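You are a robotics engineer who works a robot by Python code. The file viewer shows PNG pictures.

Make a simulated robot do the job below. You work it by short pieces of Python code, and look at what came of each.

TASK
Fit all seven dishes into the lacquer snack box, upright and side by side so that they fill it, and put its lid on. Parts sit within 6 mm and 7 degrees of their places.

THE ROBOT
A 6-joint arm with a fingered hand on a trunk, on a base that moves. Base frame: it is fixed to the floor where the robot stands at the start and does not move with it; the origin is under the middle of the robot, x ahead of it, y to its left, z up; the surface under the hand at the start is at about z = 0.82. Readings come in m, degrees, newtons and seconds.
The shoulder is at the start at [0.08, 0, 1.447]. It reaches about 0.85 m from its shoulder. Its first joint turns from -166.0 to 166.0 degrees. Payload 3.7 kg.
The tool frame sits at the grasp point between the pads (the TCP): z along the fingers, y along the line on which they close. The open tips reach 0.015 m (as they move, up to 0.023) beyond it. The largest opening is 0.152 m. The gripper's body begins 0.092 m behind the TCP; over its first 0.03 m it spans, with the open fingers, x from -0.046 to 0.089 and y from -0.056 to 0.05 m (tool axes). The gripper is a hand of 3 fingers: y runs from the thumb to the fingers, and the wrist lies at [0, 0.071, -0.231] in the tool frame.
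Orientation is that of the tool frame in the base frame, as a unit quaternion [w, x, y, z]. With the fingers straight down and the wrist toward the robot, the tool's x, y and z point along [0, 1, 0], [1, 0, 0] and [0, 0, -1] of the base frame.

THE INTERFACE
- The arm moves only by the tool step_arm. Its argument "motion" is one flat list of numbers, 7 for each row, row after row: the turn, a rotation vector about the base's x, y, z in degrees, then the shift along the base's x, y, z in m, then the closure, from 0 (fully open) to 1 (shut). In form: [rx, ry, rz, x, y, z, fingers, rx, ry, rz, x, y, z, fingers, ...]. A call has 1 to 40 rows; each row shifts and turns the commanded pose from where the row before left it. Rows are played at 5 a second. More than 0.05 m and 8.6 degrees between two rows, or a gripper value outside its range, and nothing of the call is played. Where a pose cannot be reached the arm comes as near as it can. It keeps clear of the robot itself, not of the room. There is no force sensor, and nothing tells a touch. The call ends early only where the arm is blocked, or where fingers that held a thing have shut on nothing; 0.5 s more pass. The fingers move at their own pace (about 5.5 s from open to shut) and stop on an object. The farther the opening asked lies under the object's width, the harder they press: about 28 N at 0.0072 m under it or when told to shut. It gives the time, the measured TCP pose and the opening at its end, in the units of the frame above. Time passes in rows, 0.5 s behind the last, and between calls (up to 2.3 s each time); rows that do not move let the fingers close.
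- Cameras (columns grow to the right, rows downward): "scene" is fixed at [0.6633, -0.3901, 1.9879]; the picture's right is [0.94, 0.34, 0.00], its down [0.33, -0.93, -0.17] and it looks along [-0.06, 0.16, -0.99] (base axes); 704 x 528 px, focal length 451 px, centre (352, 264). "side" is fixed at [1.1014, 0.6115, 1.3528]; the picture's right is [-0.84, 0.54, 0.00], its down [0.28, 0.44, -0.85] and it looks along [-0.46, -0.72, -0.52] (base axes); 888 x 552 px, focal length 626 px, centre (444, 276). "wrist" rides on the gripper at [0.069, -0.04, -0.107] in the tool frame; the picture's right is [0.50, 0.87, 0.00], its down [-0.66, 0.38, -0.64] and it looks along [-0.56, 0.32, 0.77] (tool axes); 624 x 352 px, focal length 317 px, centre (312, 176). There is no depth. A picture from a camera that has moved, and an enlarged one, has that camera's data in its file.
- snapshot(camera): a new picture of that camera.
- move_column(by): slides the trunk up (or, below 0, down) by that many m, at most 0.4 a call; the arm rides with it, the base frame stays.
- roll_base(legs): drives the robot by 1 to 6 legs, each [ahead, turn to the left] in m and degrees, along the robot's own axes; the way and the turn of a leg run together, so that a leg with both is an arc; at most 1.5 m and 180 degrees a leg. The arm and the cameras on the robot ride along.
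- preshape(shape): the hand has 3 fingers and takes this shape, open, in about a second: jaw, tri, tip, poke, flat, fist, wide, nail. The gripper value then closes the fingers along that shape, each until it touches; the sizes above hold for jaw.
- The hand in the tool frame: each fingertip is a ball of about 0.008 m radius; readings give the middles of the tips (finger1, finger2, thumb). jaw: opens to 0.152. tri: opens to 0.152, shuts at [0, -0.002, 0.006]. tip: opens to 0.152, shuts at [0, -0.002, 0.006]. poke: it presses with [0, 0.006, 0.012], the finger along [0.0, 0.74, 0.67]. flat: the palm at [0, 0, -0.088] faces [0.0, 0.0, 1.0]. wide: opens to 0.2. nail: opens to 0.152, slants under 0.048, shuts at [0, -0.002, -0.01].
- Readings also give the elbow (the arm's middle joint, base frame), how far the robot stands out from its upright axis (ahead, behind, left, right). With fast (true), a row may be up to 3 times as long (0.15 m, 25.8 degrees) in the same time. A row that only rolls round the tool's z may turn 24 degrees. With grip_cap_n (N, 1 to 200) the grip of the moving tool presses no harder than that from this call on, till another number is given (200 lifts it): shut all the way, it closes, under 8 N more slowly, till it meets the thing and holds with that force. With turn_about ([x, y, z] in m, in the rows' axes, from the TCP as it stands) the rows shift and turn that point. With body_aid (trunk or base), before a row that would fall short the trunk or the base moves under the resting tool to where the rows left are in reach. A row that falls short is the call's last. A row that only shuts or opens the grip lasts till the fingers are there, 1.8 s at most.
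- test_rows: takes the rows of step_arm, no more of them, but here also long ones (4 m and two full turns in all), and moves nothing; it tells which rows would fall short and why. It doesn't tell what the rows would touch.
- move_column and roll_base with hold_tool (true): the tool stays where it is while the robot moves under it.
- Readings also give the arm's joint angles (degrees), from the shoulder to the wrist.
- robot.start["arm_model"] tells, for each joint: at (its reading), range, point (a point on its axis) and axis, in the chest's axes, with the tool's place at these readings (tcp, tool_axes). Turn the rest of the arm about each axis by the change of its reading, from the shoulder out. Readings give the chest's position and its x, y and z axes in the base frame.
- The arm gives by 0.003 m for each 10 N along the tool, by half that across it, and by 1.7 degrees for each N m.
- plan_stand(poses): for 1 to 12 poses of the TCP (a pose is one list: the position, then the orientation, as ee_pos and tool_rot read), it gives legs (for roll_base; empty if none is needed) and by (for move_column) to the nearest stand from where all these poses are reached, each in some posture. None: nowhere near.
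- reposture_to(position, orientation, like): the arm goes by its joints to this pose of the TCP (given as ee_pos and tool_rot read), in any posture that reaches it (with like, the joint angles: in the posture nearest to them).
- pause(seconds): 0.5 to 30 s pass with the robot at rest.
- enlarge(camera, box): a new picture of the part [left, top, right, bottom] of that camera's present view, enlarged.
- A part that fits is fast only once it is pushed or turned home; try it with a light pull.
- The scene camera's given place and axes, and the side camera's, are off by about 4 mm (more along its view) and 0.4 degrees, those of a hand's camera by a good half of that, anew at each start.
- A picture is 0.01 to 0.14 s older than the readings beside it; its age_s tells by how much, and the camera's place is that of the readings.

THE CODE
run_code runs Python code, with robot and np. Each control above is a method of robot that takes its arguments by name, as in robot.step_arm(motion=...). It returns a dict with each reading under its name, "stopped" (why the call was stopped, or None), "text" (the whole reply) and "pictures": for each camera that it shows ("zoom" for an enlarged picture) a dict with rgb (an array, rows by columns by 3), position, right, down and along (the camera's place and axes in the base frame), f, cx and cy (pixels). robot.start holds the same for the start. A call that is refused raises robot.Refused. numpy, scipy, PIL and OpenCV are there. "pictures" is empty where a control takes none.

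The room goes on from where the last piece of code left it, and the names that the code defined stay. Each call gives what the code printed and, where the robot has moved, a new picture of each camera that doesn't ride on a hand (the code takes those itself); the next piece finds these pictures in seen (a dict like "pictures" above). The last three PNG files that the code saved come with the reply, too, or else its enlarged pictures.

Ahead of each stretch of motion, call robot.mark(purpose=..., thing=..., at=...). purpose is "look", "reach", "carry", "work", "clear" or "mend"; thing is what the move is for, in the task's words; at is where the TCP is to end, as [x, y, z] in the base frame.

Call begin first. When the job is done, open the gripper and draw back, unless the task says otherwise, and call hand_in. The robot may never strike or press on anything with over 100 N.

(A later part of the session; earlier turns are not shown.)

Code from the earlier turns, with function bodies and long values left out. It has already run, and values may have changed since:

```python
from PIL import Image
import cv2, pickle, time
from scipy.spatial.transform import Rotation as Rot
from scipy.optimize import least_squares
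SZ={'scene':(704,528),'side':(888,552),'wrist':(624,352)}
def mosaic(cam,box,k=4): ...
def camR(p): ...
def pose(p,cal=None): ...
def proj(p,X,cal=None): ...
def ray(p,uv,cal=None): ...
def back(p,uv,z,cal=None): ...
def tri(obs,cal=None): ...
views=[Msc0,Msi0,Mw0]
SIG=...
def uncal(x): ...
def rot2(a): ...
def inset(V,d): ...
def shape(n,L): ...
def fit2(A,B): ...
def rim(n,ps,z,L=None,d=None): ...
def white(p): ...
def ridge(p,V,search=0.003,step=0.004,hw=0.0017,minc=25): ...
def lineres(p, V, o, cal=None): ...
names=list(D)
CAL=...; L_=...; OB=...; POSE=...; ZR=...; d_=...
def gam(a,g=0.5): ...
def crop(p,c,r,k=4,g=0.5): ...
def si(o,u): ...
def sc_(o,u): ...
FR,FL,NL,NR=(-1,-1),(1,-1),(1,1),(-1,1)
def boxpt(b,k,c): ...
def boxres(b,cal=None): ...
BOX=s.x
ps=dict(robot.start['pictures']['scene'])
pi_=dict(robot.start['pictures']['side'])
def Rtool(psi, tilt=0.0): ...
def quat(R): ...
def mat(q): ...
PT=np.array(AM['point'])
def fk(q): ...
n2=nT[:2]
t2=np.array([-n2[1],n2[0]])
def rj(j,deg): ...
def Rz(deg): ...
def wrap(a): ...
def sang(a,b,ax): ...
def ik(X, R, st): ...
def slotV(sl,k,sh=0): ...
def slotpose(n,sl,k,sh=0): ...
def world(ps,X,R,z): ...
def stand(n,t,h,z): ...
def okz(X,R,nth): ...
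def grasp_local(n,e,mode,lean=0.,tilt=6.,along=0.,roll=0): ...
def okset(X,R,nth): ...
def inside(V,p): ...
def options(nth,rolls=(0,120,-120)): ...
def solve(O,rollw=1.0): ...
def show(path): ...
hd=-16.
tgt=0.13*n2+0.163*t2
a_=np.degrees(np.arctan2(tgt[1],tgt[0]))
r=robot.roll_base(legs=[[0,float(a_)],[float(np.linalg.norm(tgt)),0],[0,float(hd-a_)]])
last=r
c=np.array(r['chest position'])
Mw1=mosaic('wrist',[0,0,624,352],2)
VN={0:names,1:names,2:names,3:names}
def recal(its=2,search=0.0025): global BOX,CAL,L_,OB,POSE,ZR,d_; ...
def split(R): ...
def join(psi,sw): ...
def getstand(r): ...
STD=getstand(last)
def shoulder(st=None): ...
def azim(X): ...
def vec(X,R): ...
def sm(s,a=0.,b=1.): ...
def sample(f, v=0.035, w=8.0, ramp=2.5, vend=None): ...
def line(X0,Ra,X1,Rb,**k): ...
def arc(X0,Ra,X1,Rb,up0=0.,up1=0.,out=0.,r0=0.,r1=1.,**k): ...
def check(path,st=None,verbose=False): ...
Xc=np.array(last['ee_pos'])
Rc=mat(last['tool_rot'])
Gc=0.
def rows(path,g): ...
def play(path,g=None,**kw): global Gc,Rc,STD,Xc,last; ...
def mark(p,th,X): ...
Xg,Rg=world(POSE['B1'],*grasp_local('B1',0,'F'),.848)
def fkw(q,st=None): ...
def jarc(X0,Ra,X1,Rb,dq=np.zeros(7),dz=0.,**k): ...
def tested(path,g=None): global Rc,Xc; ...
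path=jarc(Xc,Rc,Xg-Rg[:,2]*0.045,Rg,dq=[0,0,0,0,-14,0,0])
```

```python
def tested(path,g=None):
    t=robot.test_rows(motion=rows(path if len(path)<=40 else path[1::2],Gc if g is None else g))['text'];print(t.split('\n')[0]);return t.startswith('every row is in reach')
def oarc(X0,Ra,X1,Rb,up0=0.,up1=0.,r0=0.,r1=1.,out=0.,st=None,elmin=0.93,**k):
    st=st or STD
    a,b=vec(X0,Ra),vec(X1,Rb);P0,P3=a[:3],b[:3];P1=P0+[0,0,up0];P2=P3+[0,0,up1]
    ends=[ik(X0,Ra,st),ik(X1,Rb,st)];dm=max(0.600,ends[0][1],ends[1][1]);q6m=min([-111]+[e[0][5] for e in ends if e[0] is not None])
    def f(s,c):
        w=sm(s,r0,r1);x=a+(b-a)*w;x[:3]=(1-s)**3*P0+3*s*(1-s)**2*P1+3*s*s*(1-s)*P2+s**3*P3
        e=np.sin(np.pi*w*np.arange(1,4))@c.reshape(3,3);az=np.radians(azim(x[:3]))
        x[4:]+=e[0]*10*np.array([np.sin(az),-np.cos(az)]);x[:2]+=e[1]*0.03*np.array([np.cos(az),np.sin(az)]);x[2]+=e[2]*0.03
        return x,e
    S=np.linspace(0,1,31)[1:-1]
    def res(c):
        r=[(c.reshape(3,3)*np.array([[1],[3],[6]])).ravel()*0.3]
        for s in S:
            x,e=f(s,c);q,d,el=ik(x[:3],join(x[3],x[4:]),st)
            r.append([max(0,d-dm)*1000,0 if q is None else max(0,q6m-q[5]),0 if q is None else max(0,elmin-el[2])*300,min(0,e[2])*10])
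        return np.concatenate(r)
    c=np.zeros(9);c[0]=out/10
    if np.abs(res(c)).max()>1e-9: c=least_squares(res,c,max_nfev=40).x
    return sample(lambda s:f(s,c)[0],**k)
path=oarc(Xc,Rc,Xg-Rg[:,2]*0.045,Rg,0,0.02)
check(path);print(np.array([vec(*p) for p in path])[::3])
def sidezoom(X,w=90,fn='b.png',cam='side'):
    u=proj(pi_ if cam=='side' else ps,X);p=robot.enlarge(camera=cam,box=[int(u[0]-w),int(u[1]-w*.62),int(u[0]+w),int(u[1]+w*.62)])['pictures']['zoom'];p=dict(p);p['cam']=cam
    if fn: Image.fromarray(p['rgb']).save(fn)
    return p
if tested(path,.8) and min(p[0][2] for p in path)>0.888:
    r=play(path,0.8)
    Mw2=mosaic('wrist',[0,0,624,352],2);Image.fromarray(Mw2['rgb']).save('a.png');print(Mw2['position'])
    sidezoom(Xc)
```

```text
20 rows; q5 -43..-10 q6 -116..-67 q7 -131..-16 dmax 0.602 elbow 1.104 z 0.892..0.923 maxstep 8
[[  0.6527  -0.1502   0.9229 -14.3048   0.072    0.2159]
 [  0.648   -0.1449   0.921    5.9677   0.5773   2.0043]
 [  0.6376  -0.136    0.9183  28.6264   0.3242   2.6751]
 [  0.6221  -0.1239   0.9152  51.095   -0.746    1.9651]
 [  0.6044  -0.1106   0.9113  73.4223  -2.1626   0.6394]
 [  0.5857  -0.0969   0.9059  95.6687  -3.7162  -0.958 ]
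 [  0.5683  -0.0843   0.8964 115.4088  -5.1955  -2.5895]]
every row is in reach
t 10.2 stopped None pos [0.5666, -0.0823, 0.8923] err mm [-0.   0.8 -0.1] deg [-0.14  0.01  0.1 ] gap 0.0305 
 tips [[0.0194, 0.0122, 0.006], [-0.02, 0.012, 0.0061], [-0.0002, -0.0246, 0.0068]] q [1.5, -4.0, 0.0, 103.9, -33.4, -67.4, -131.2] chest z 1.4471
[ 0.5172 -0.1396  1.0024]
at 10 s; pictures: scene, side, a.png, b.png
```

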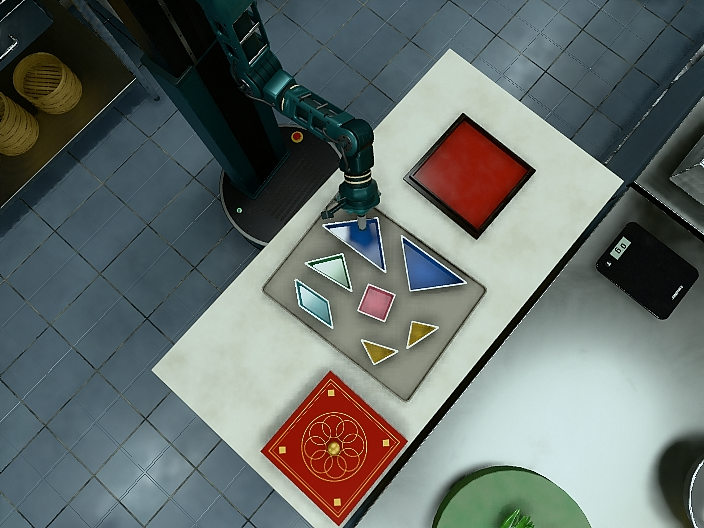

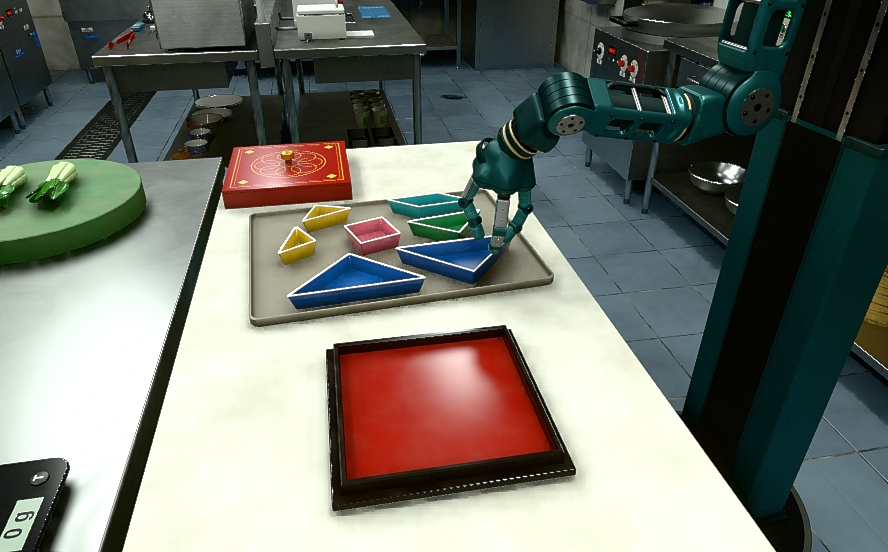

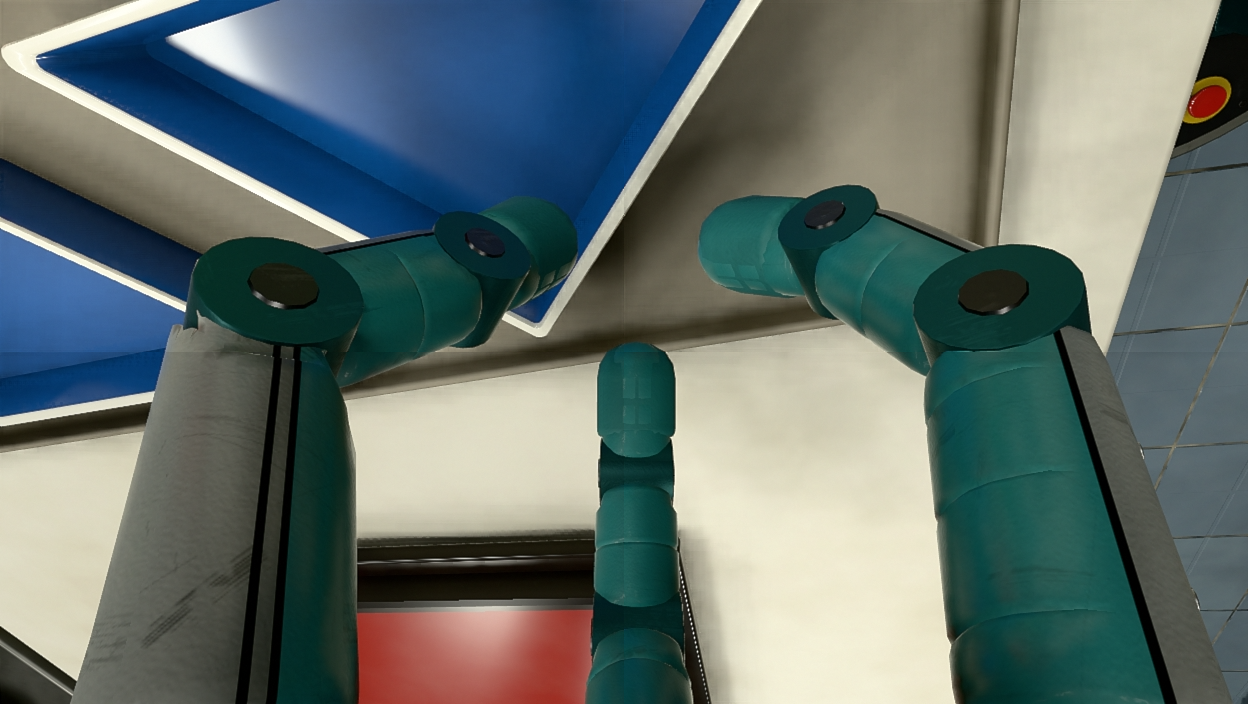

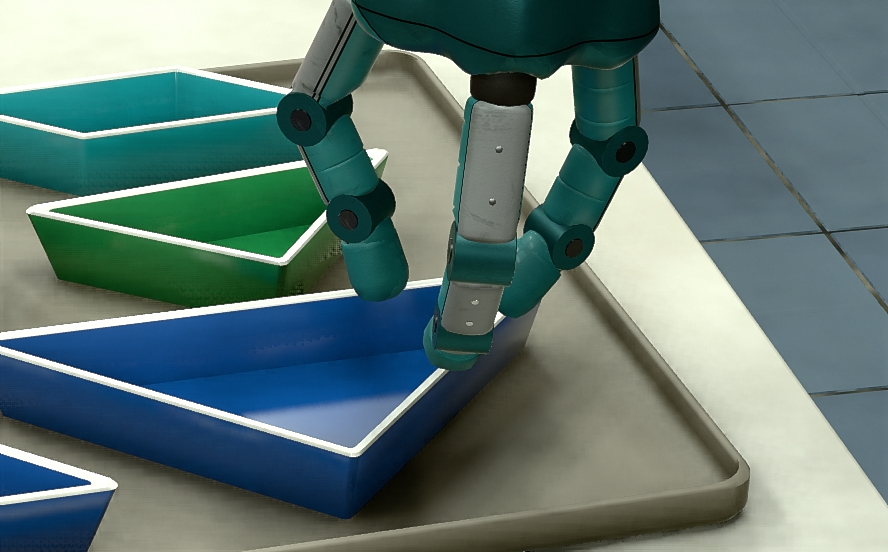

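```python
views.append(Mw2);VN[4]=['B1','B2'];recal(search=0.004)
Xg,Rg=world(POSE['B1'],*grasp_local('B1',0,'F'),ZR-0.0045)
for z in (1.28,1.30): print(ik(Xg,Rg,(*STD[:3],z)))
mark('reach','large blue triangular dish',Xg)
r=robot.move_column(by=-0.157,hold_tool=True);last=r;print(r['text']);STD=(*STD[:3],r['chest position'][2])
print(np.array(r['ee_pos'])-Xc)
Mw3=mosaic('wrist',[0,0,624,352],2);print(Mw3['position'])
```

```text
{'scene': array([-0.0016,  0.001 , -0.0022,  0.0004, -0.0041,  0.0051]), 'side': array([-0.0017,  0.0002,  0.0023, -0.0011,  0.0004, -0.0013]), 'wrist': array([-0.0033,  0.0009,  0.0023, -0.0016, -0.0009, -0.0012])} 0.21974713904191173 0.002694336021871721 0.8508118468597836
[[-0.1133 -0.0373  0.2749  0.3728  0.0178  0.2164]
 [ 0.021   0.036  -0.3115 -0.3624 -0.1435 -0.0968]
 [-0.0118  0.0305  0.0592 -0.0883  0.0805 -0.1796]]
box [ 0.8073  0.1334 -0.3856  0.1101  0.1114  0.1155  0.117   0.8496  0.8473  0.8336  0.8475  0.8334] 0.3935859491887183
{'B1': array([ 0.5918, -0.1349, -0.3101]), 'Y1': array([ 0.8074, -0.3142,  0.9116])}
(array([   2.6952,    2.1144,    0.    ,  124.4318,  -29.8049,  -89.7635, -146.2721]), np.float64(0.35033300275245477), array([0.3067, 0.07  , 0.9403]))
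(array([   2.6952,    0.5271,    0.    ,  121.4517,  -29.8931,  -85.8016, -143.9977]), np.float64(0.3627950593898742), array([0.2978, 0.0731, 0.9591]))
clock: 13.1
ee_pos: [0.5671, -0.0837, 0.8922]
tool_rot: [0.012, -0.235, 0.971, -0.052]
finger_gap: 0.0305
shape: jaw
fingertips: [[0.0194, 0.0122, 0.006], [-0.02, 0.012, 0.0061], [-0.0002, -0.0246, 0.0068]]
joint angles: [1.7, 5.2, 0.0, 130.0, -30.8, -97.4, -149.9]
elbow: [0.3241, 0.0657, 0.9528]
trunk travel left (down, up): [-0.65, 0.19]
robot x, y, heading: [0.1848, 0.1109, -16.5]
stands out: [0.472, 0.268, 0.304, 0.304]
chest position: [0.1842, 0.109, 1.29]
chest axes: [[0.9595, -0.2816, -0.0001], [0.2816, 0.9595, 0.0], [0.0001, 0.0, 1.0]]
[ 0.0005 -0.0006 -0.0002]
[ 0.5176 -0.1414  1.002 ]
at 13 s; pictures: scene, side, 105_zoom.png, 106_zoom.png, 107_zoom.png
```

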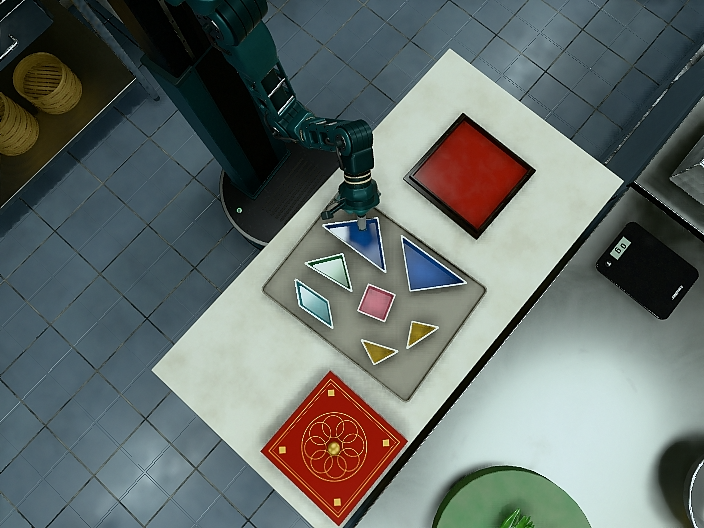

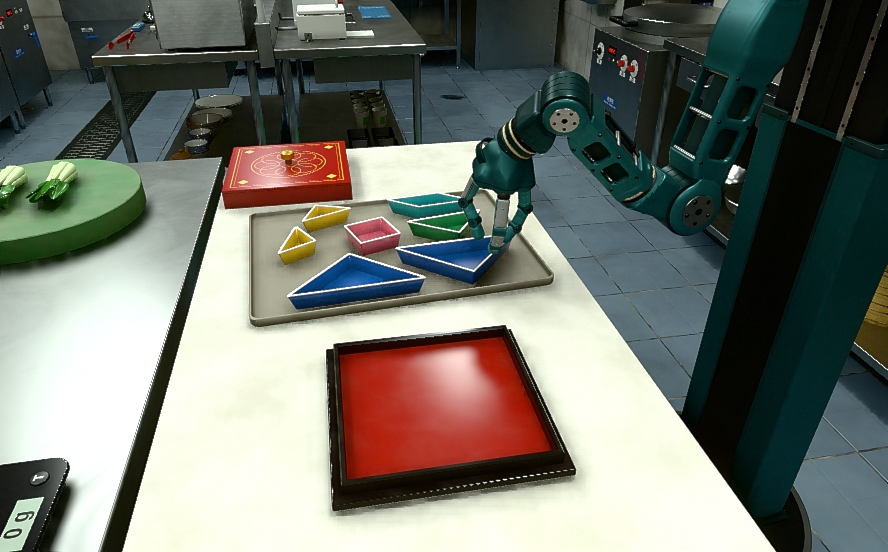

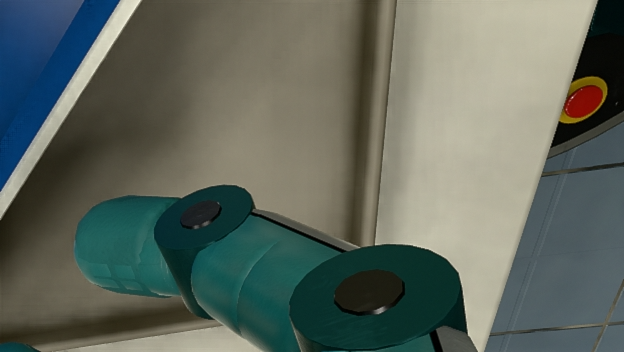

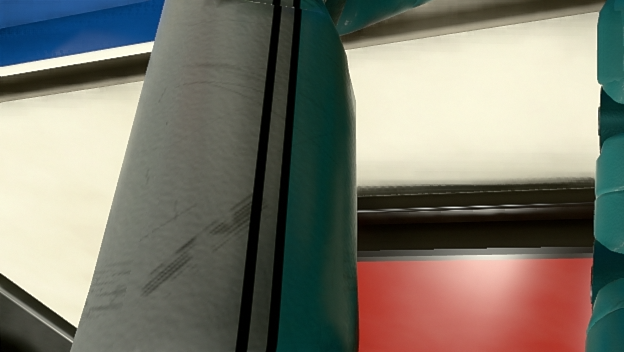

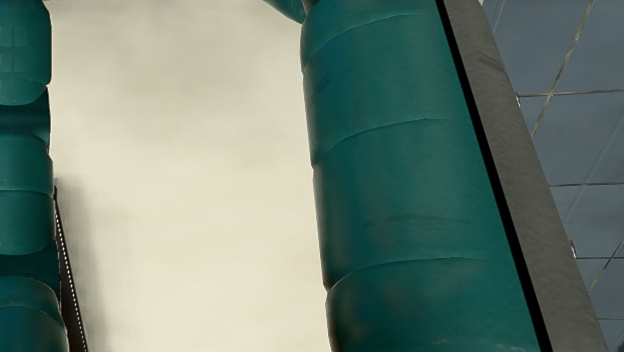

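```python
def tipsw(r): return np.array(r['ee_pos'])+np.array(r['fingertips'])@mat(r['tool_rot']).T
def overlay(p,polys=(),tips=None,fn=None,g=1.):
    a=gam(p['rgb'],g).copy();R,t=pose(p)
    for V in polys: cv2.polylines(a,[np.round((proj(p,V)-.5)*16).astype(np.int32)],True,(255,0,255),1,cv2.LINE_AA,4)
    for X in (tips if tips is not None else []):
        u=proj(p,X);cv2.circle(a,(int(u[0]*16),int(u[1]*16)),int(16*0.008*p['f']/((X-t)@R[:,2])),(255,255,0),1,cv2.LINE_AA,4)
    if fn: Image.fromarray(a).save(fn)
    return a
overlay(Mw3,[rim('B1',POSE['B1'],ZR)],tipsw(last),'a.png');overlay(sidezoom(Xc,70,None),[rim('B1',POSE['B1'],ZR)],tipsw(last),'b.png');
```

```text
at 13 s; pictures: a.png, b.png
```

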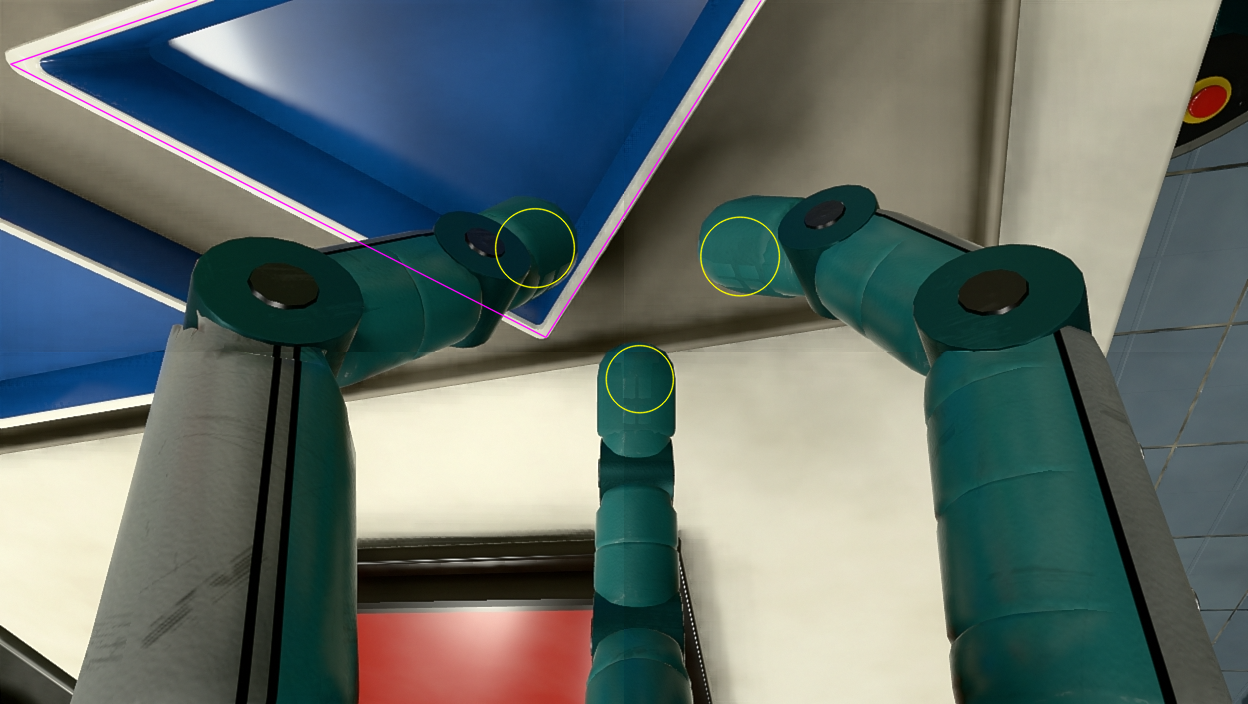

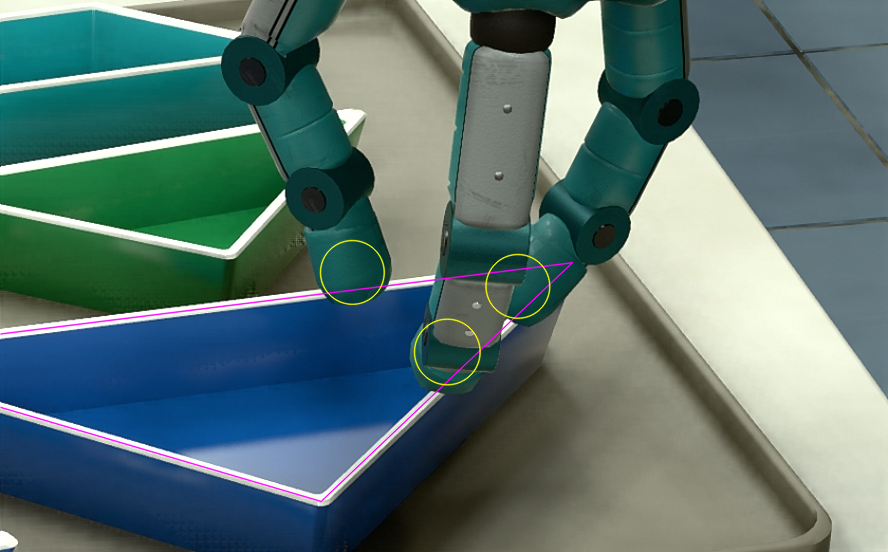

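```python
CT=np.array([0.0693,-0.04,-0.1065])
def sync():
    global Xc,Rc
    Xc=np.array(last['ee_pos'])
sync()
p=line(Xc,Rc,Xg,Rg,v=0.014);check(p)
r=play(p+[p[-1]]*2,[0.8]*len(p)+[1,1])
Mw=mosaic('wrist',[0,0,624,352],2);print(Mw['position']-mat(r['tool_rot'])@CT)
overlay(Mw,[rim('B1',POSE['B1'],ZR)],tipsw(last),'a.png');overlay(sidezoom(Xc,70,None),[rim('B1',POSE['B1'],ZR)],tipsw(last),'b.png');
```

```text
6 rows; q5 -31..-30 q6 -97..-88 q7 -150..-145 dmax 0.356 elbow 0.950 z 0.846..0.889 maxstep 3
t 16.3 stopped None pos [0.5676, -0.0879, 0.8449] err mm [-0.8  1.5 -1.1] deg [-0.24 -0.02 -0.03] gap 0.006 
 tips [[0.0047, 0.0031, 0.0045], [-0.0051, 0.0035, 0.0048], [0.0001, -0.0119, 0.0051]] q [2.7, 0.8, 0.0, 123.0, -29.9, -87.2, -144.9] chest z 1.2901
[ 0.5661 -0.0881  0.8434]
at 16 s; pictures: scene, side, a.png, b.png
```

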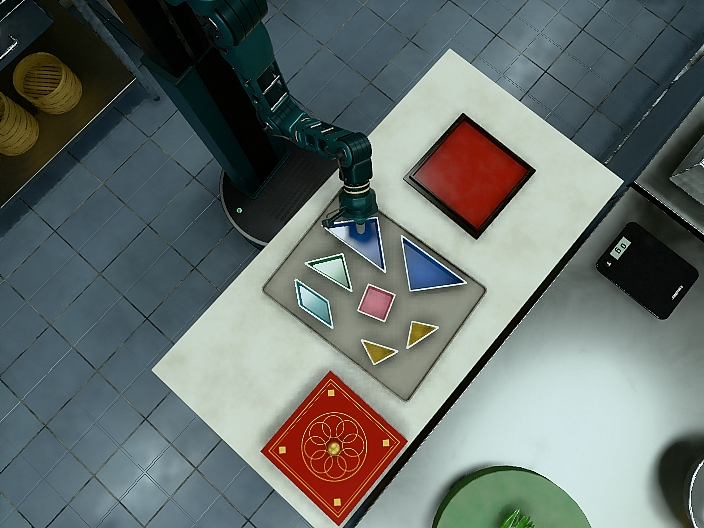

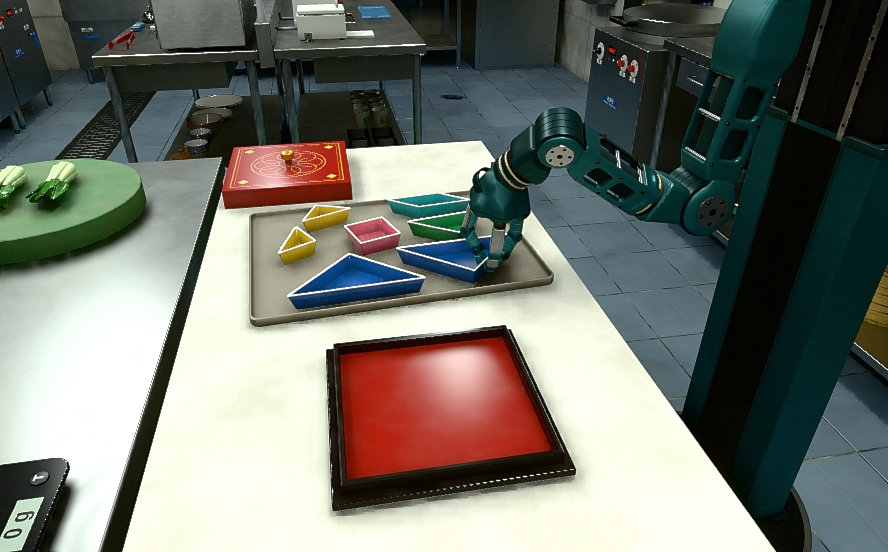

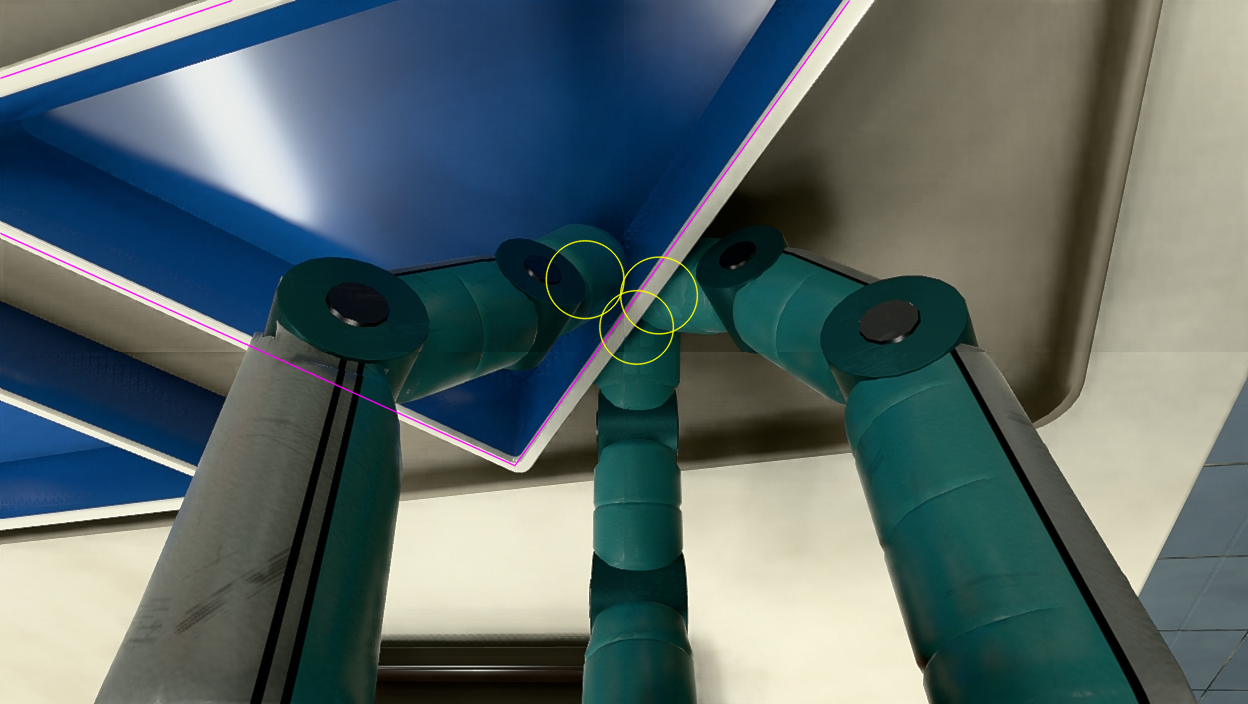

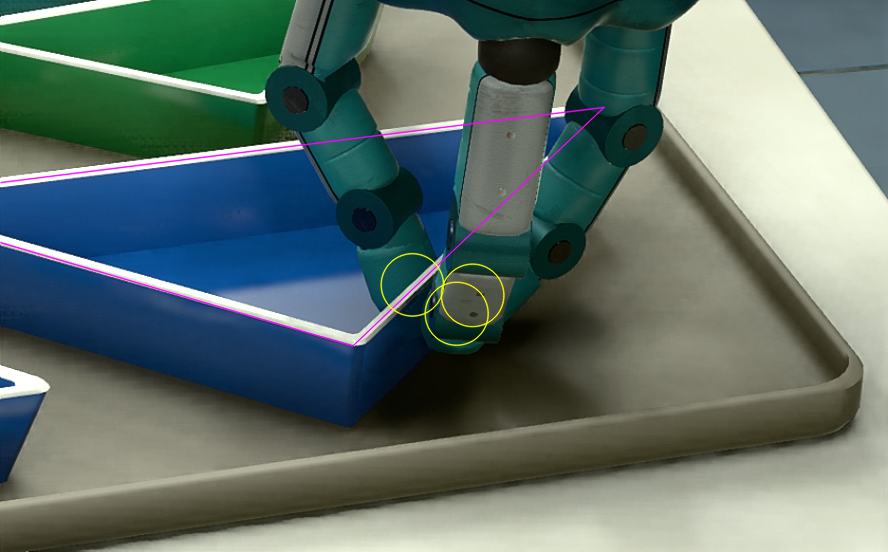

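```python
def rimL(n): V=inset(shape(n,L_),d_);return np.c_[V,np.zeros(len(V))]
def rim6(n,T): return rimL(n)@T[1].T+T[0]
def T2(ps,z): return (np.r_[ps[:2],z],Rz(np.degrees(ps[2])))
def mul(A,B): return (A[0]+A[1]@B[0],A[1]@B[1])
def inv(A): return (-A[1].T@A[0],A[1].T)
def fit6(n,T,vs,searches=(0.006,0.003,0.0015),flat=False,wts=None,verbose=True):
    for se in searches:
        O=[ridge(v,rim6(n,T),search=se,step=0.003) for v in vs]
        def mk(x): return (T[0]+x[:3],Rot.from_rotvec(x[3:]).as_matrix()@T[1])
        def res(x):
            V=rim6(n,mk(x));r=[x/np.array([.02]*3+[.2]*3)]
            if flat: r.append(x[2:5]/1e-6)
            for i,(v,o) in enumerate(zip(vs,O)):
                if len(o): e=lineres(v,V,o)/(se/5);r.append((wts[i] if wts else 1)*e/(1+e*e)**0.4)
            return np.concatenate(r)
        T=mk(least_squares(res,np.zeros(6),x_scale=[.001]*3+[.01]*3).x)
    if verbose:
        e=Rot.from_matrix(T[1]).as_euler('zxy',degrees=True)
        print(n,T[0],'yaw %.2f tilt x %.2f y %.2f'%tuple(e),[(v['cam'],np.bincount(o[:,0].astype(int)).tolist(),round(float(np.median(abs(lineres(v,rim6(n,T),o))))*1000,2)) for v,o in zip(vs,O) if len(o)])
    return T
def look(cam,V,m=12):
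    p0=ps if cam=='scene' else pi_;u=proj(p0,V);W,H=SZ[cam];l,t=np.floor(u.min(0)-m).astype(int);r,b=np.ceil(u.max(0)+m).astype(int)
    ex,ey=max(0,W//4-(r-l))//2,max(0,H//4-(b-t))//2;l-=ex;t-=ey
    l=int(np.clip(l,0,W-W//4));t=int(np.clip(t,0,H-H//4));return mosaic(cam,[l,t,int(min(r,W)),int(min(b,H))],4)
def wristpic(): return mosaic('wrist',[0,0,624,352],2)
def stack(ims,fn,h=620):
    Image.fromarray(np.hstack([cv2.resize(a,(int(a.shape[1]*h/a.shape[0]),h),interpolation=cv2.INTER_AREA) for a in ims])).save(fn)
H=mul(inv((Xc,Rc)),T2(POSE['B1'],ZR))
sp=slotpose('B1','Br',3)
ZB=ZR+0.0100
Xp,Rp=mul(T2(sp,ZB),inv(H))
mark('carry','large blue triangular dish',Xp)
p=line(Xc,Rc,Xc+[0,0,0.04],Rc,v=0.012);check(p);play(p)
T=mul((Xc,Rc),H);V=rim6('B1',T);vs=[look('scene',V),look('side',V),wristpic()]
T=fit6('B1',T,vs,(0.012,0.006,0.003,0.0015));print(rim6('B1',T))
stack([overlay(v,[rim6('B1',T)]) for v in vs[:2]],'a.png');overlay(vs[2],[rim6('B1',T)],fn='b.png');
```

```text
6 rows; q5 -30..-30 q6 -96..-88 q7 -150..-145 dmax 0.355 elbow 0.950 z 0.849..0.886 maxstep 2
t 17.8 stopped None pos [0.5719, -0.0876, 0.8879] err mm [3.5 1.8 1.9] deg [ 0.09  0.06 -0.02] gap 0.0061 
 tips [[0.0047, 0.0031, 0.0045], [-0.0051, 0.0035, 0.0048], [0.0001, -0.0119, 0.0051]] q [2.5, 5.5, 0.0, 128.2, -30.0, -96.1, -149.7] chest z 1.2901
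B1 [ 0.5941 -0.1363  0.888 ] yaw -17.87 tilt x 6.72 y 1.29 [('scene', [25, 62, 42], 0.06), ('side', [9, 46, 42], 0.04), ('wrist', [26, 0, 20], 1.13)]
[[ 0.6156 -0.0706  0.8952]
 [ 0.4854 -0.1368  0.8904]
 [ 0.6819 -0.1998  0.8785]]
at 18 s; pictures: scene, side, a.png, b.png
```

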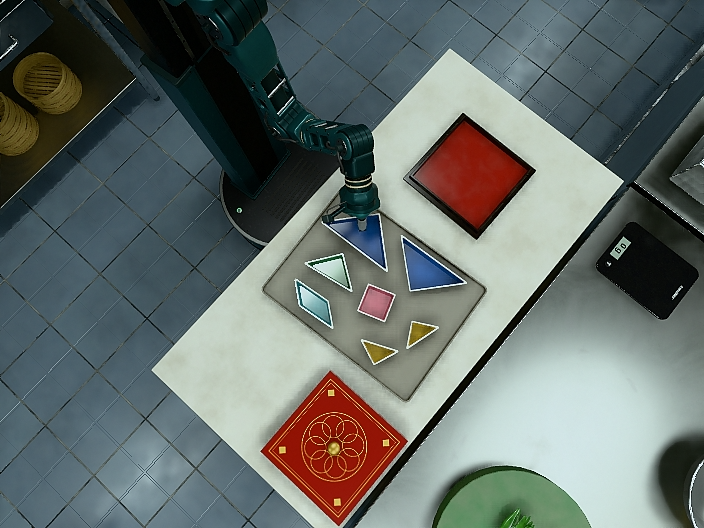

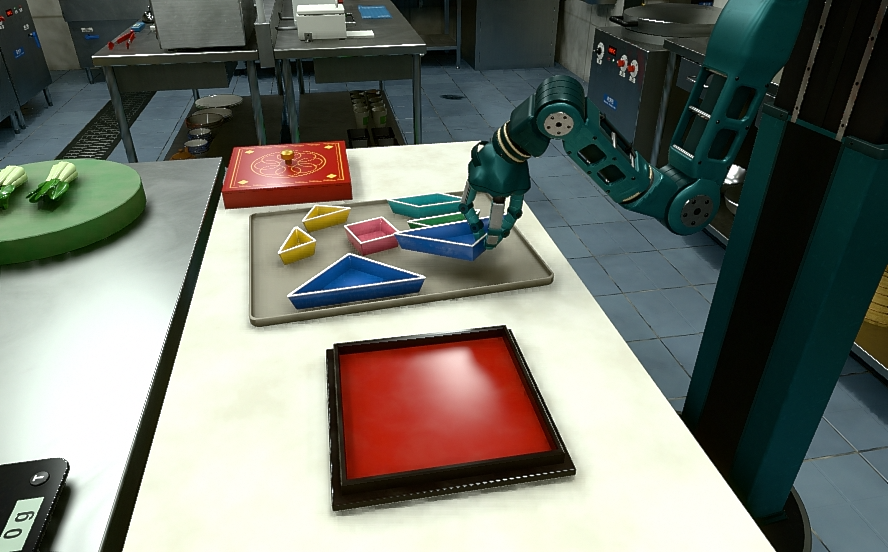

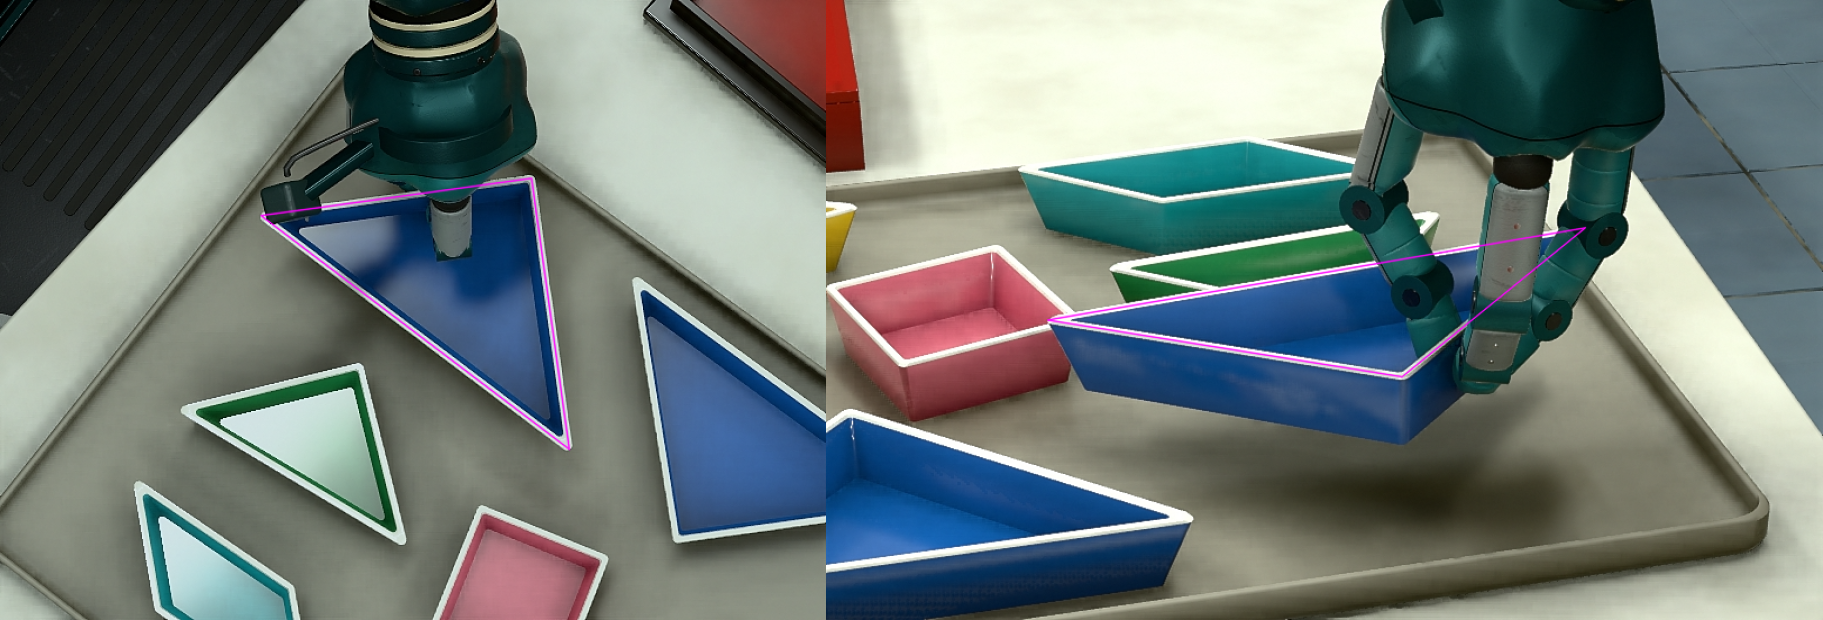

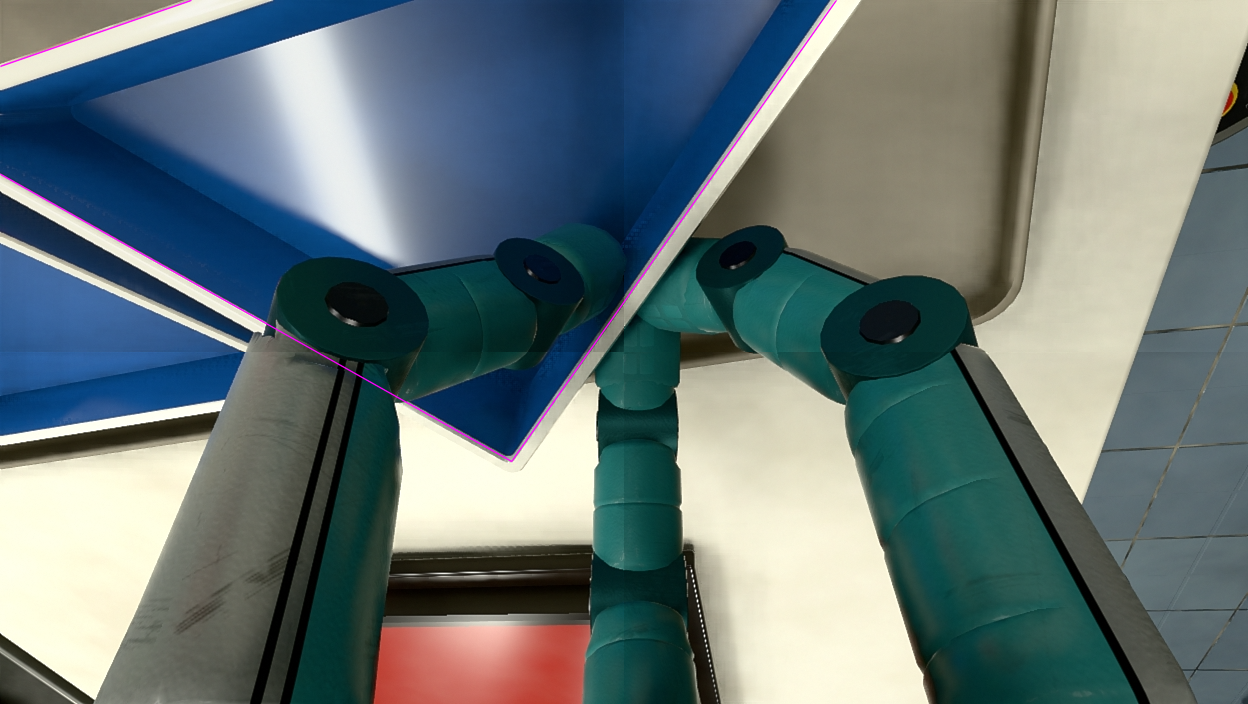

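```python
def target(n,sl,sh=0,ex=0.014):
    p=slotpose(n,sl,3,sh);p[:2]+=(p[:2]-BOX[:2])*ex;return p
def measure(n,T,searches=(0.008,0.004,0.002,0.0012),pics=True,extra=(),ww=0.1):
    global vs
    V=rim6(n,T);Vv=np.vstack([V,*extra]);vs=[look('scene',Vv),look('side',Vv),wristpic()]
    T=fit6(n,T,vs,searches,wts=[1,1,ww])
    if pics: stack([overlay(v,[rim6(n,T)]) for v in vs[:2]],'a.png');overlay(vs[2],[rim6(n,T)],fn='b.png')
    return T
BV=np.array([boxpt(BOX,'to',c) for c in (FR,FL,NL,NR)])
T=fit6('B1',T,vs[:2],(0.002,0.0012))
H=mul(inv((Xc,Rc)),T)
tp=target('B1','Br');Xh,Rh=mul(T2(tp,ZB+0.028),inv(H))
p=oarc(Xc,Rc,Xh,Rh,0.035,0.035,v=0.03);check(p)
print('lowest rim',np.round([rim6('B1',mul(q,H))[:,2].min() for q in p],3))
if tested(p):
    play(p);T=measure('B1',mul((Xc,Rc),H),extra=[BV]);print('target',tp[:2],np.degrees(tp[2]))
```

```text
B1 [ 0.5941 -0.1363  0.888 ] yaw -17.87 tilt x 6.70 y 1.28 [('scene', [25, 62, 42], 0.07), ('side', [9, 46, 42], 0.04)]
11 rows; q5 -53..-31 q6 -104..-97 q7 -150..-112 dmax 0.517 elbow 0.954 z 0.881..0.910 maxstep 9
lowest rim [0.886 0.895 0.902 0.906 0.909 0.91  0.91  0.908 0.904 0.896 0.889]
every row is in reach
t 20.4 stopped None pos [0.758, 0.1157, 0.8797] err mm [ 0.9  3.1 -1.1] deg [-0.02  0.29  0.13] gap 0.0061 
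 tips [[0.0047, 0.0031, 0.0045], [-0.0051, 0.0035, 0.0048], [0.0001, -0.0119, 0.0051]] q [-33.6, 34.1, 0.0, 77.1, -53.4, -99.5, -112.2] chest z 1.2901
B1 [0.778  0.0657 0.8874] yaw -21.86 tilt x -0.01 y 0.56 [('scene', [28, 62, 42], 0.08), ('side', [11, 35, 42], 0.05), ('wrist', [0, 10, 22], 0.31)]
target [0.7793 0.0645] -22.095217330606395
at 20 s; pictures: scene, side, a.png, b.png
```

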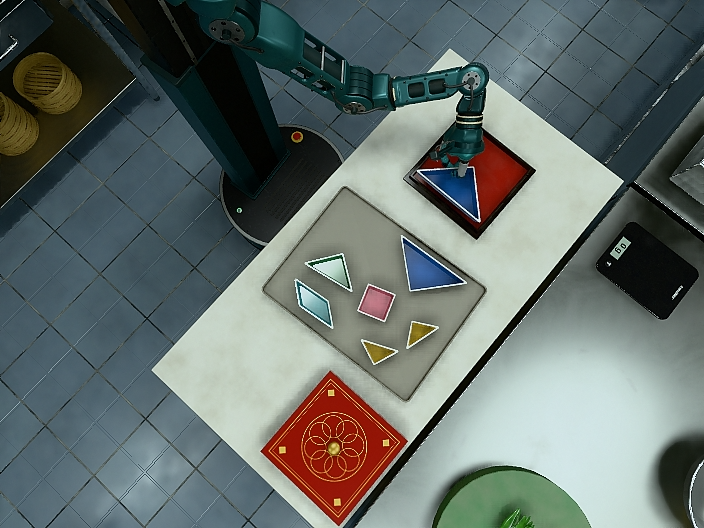

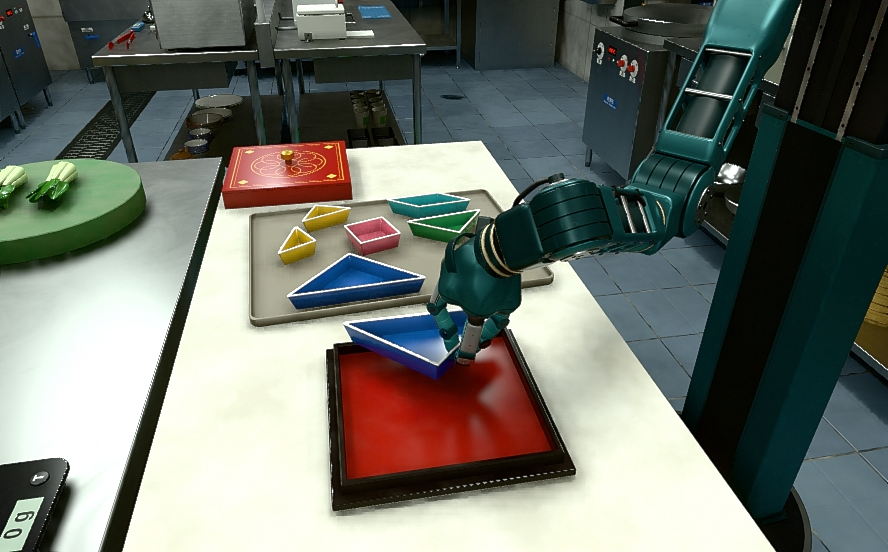

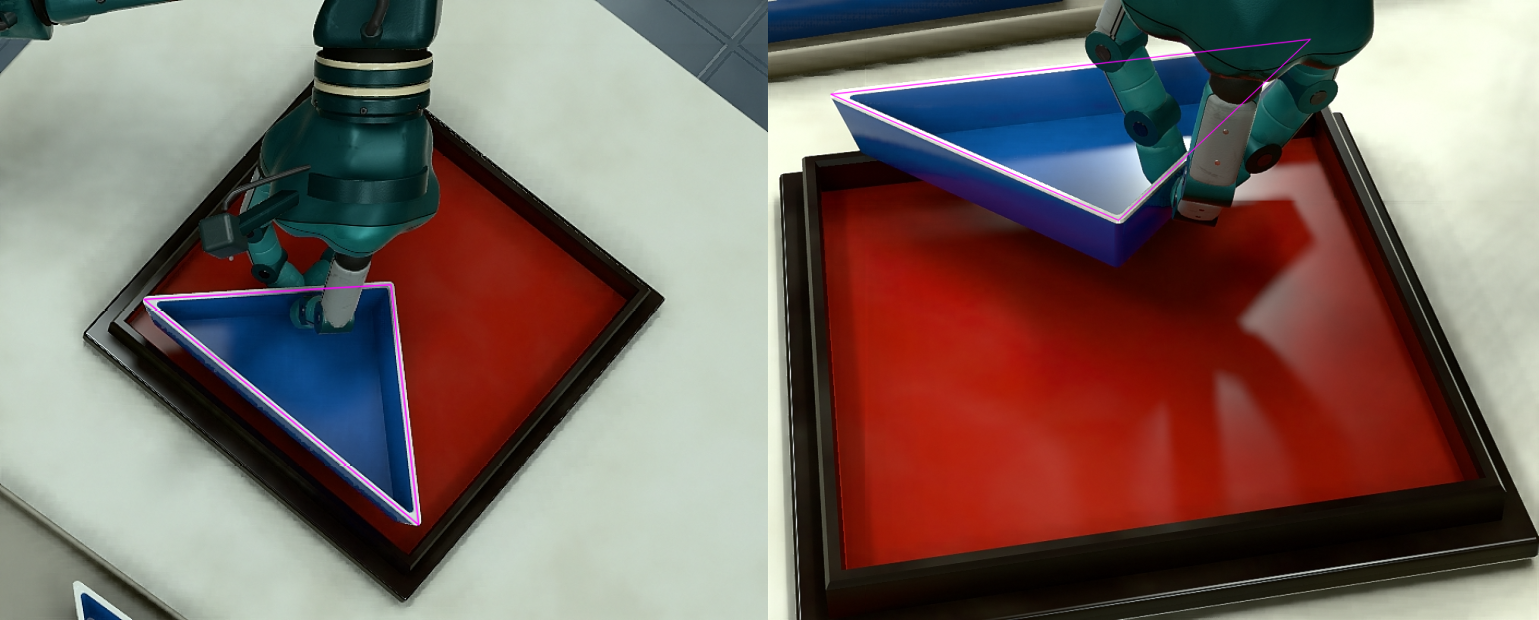

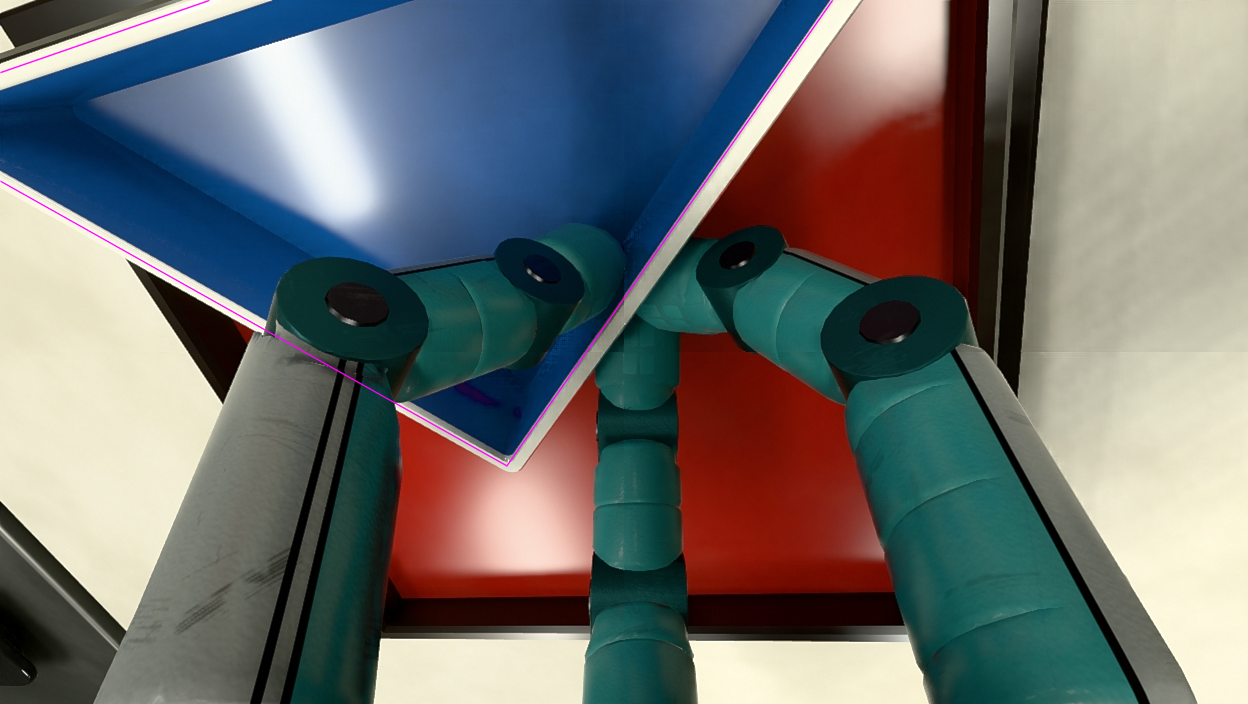

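```python
H=mul(inv((Xc,Rc)),T)
Xp,Rp=mul(T2(tp,ZB+0.0003),inv(H))
def down(Xp,Rp,v=0.008):
    a,b=vec(Xc,Rc),vec(Xp,Rp);b[3]=a[3]+wrap(b[3]-a[3])
    def f(s):
        x=a+(b-a)*sm(s,-0.2,0.35)*(s>0);x[2]=a[2]+(b[2]-a[2])*s;return x
    return sample(f,v=v,w=3)
p=down(Xp,Rp);check(p);play(p)
T=measure('B1',mul((Xc,Rc),H),(0.004,0.002,0.0012),extra=[BV]);print('target',tp[:2],np.degrees(tp[2]),ZB,rim6('B1',T)[:,2])
```

```text
6 rows; q5 -53..-53 q6 -99..-96 q7 -112..-108 dmax 0.527 elbow 1.023 z 0.854..0.880 maxstep 1
t 21.8 stopped None pos [0.7579, 0.1131, 0.8542] err mm [-0.8  1.6 -0.1] deg [-0.08 -0.02 -0.01] gap 0.0061 
 tips [[0.0047, 0.0031, 0.0045], [-0.0051, 0.0035, 0.0048], [0.0001, -0.0119, 0.0051]] q [-33.4, 32.9, 0.0, 73.6, -53.1, -96.4, -107.8] chest z 1.2901
B1 [0.7783 0.0635 0.8621] yaw -22.33 tilt x -0.00 y -0.10 [('scene', [34, 62, 42], 0.07), ('side', [11, 24, 42], 0.05), ('wrist', [34, 11, 27], 0.31)]
target [0.7793 0.0645] -22.095217330606395 0.8608118468597836 [0.8622 0.862  0.8623]
at 22 s; pictures: scene, side, a.png, b.png
```

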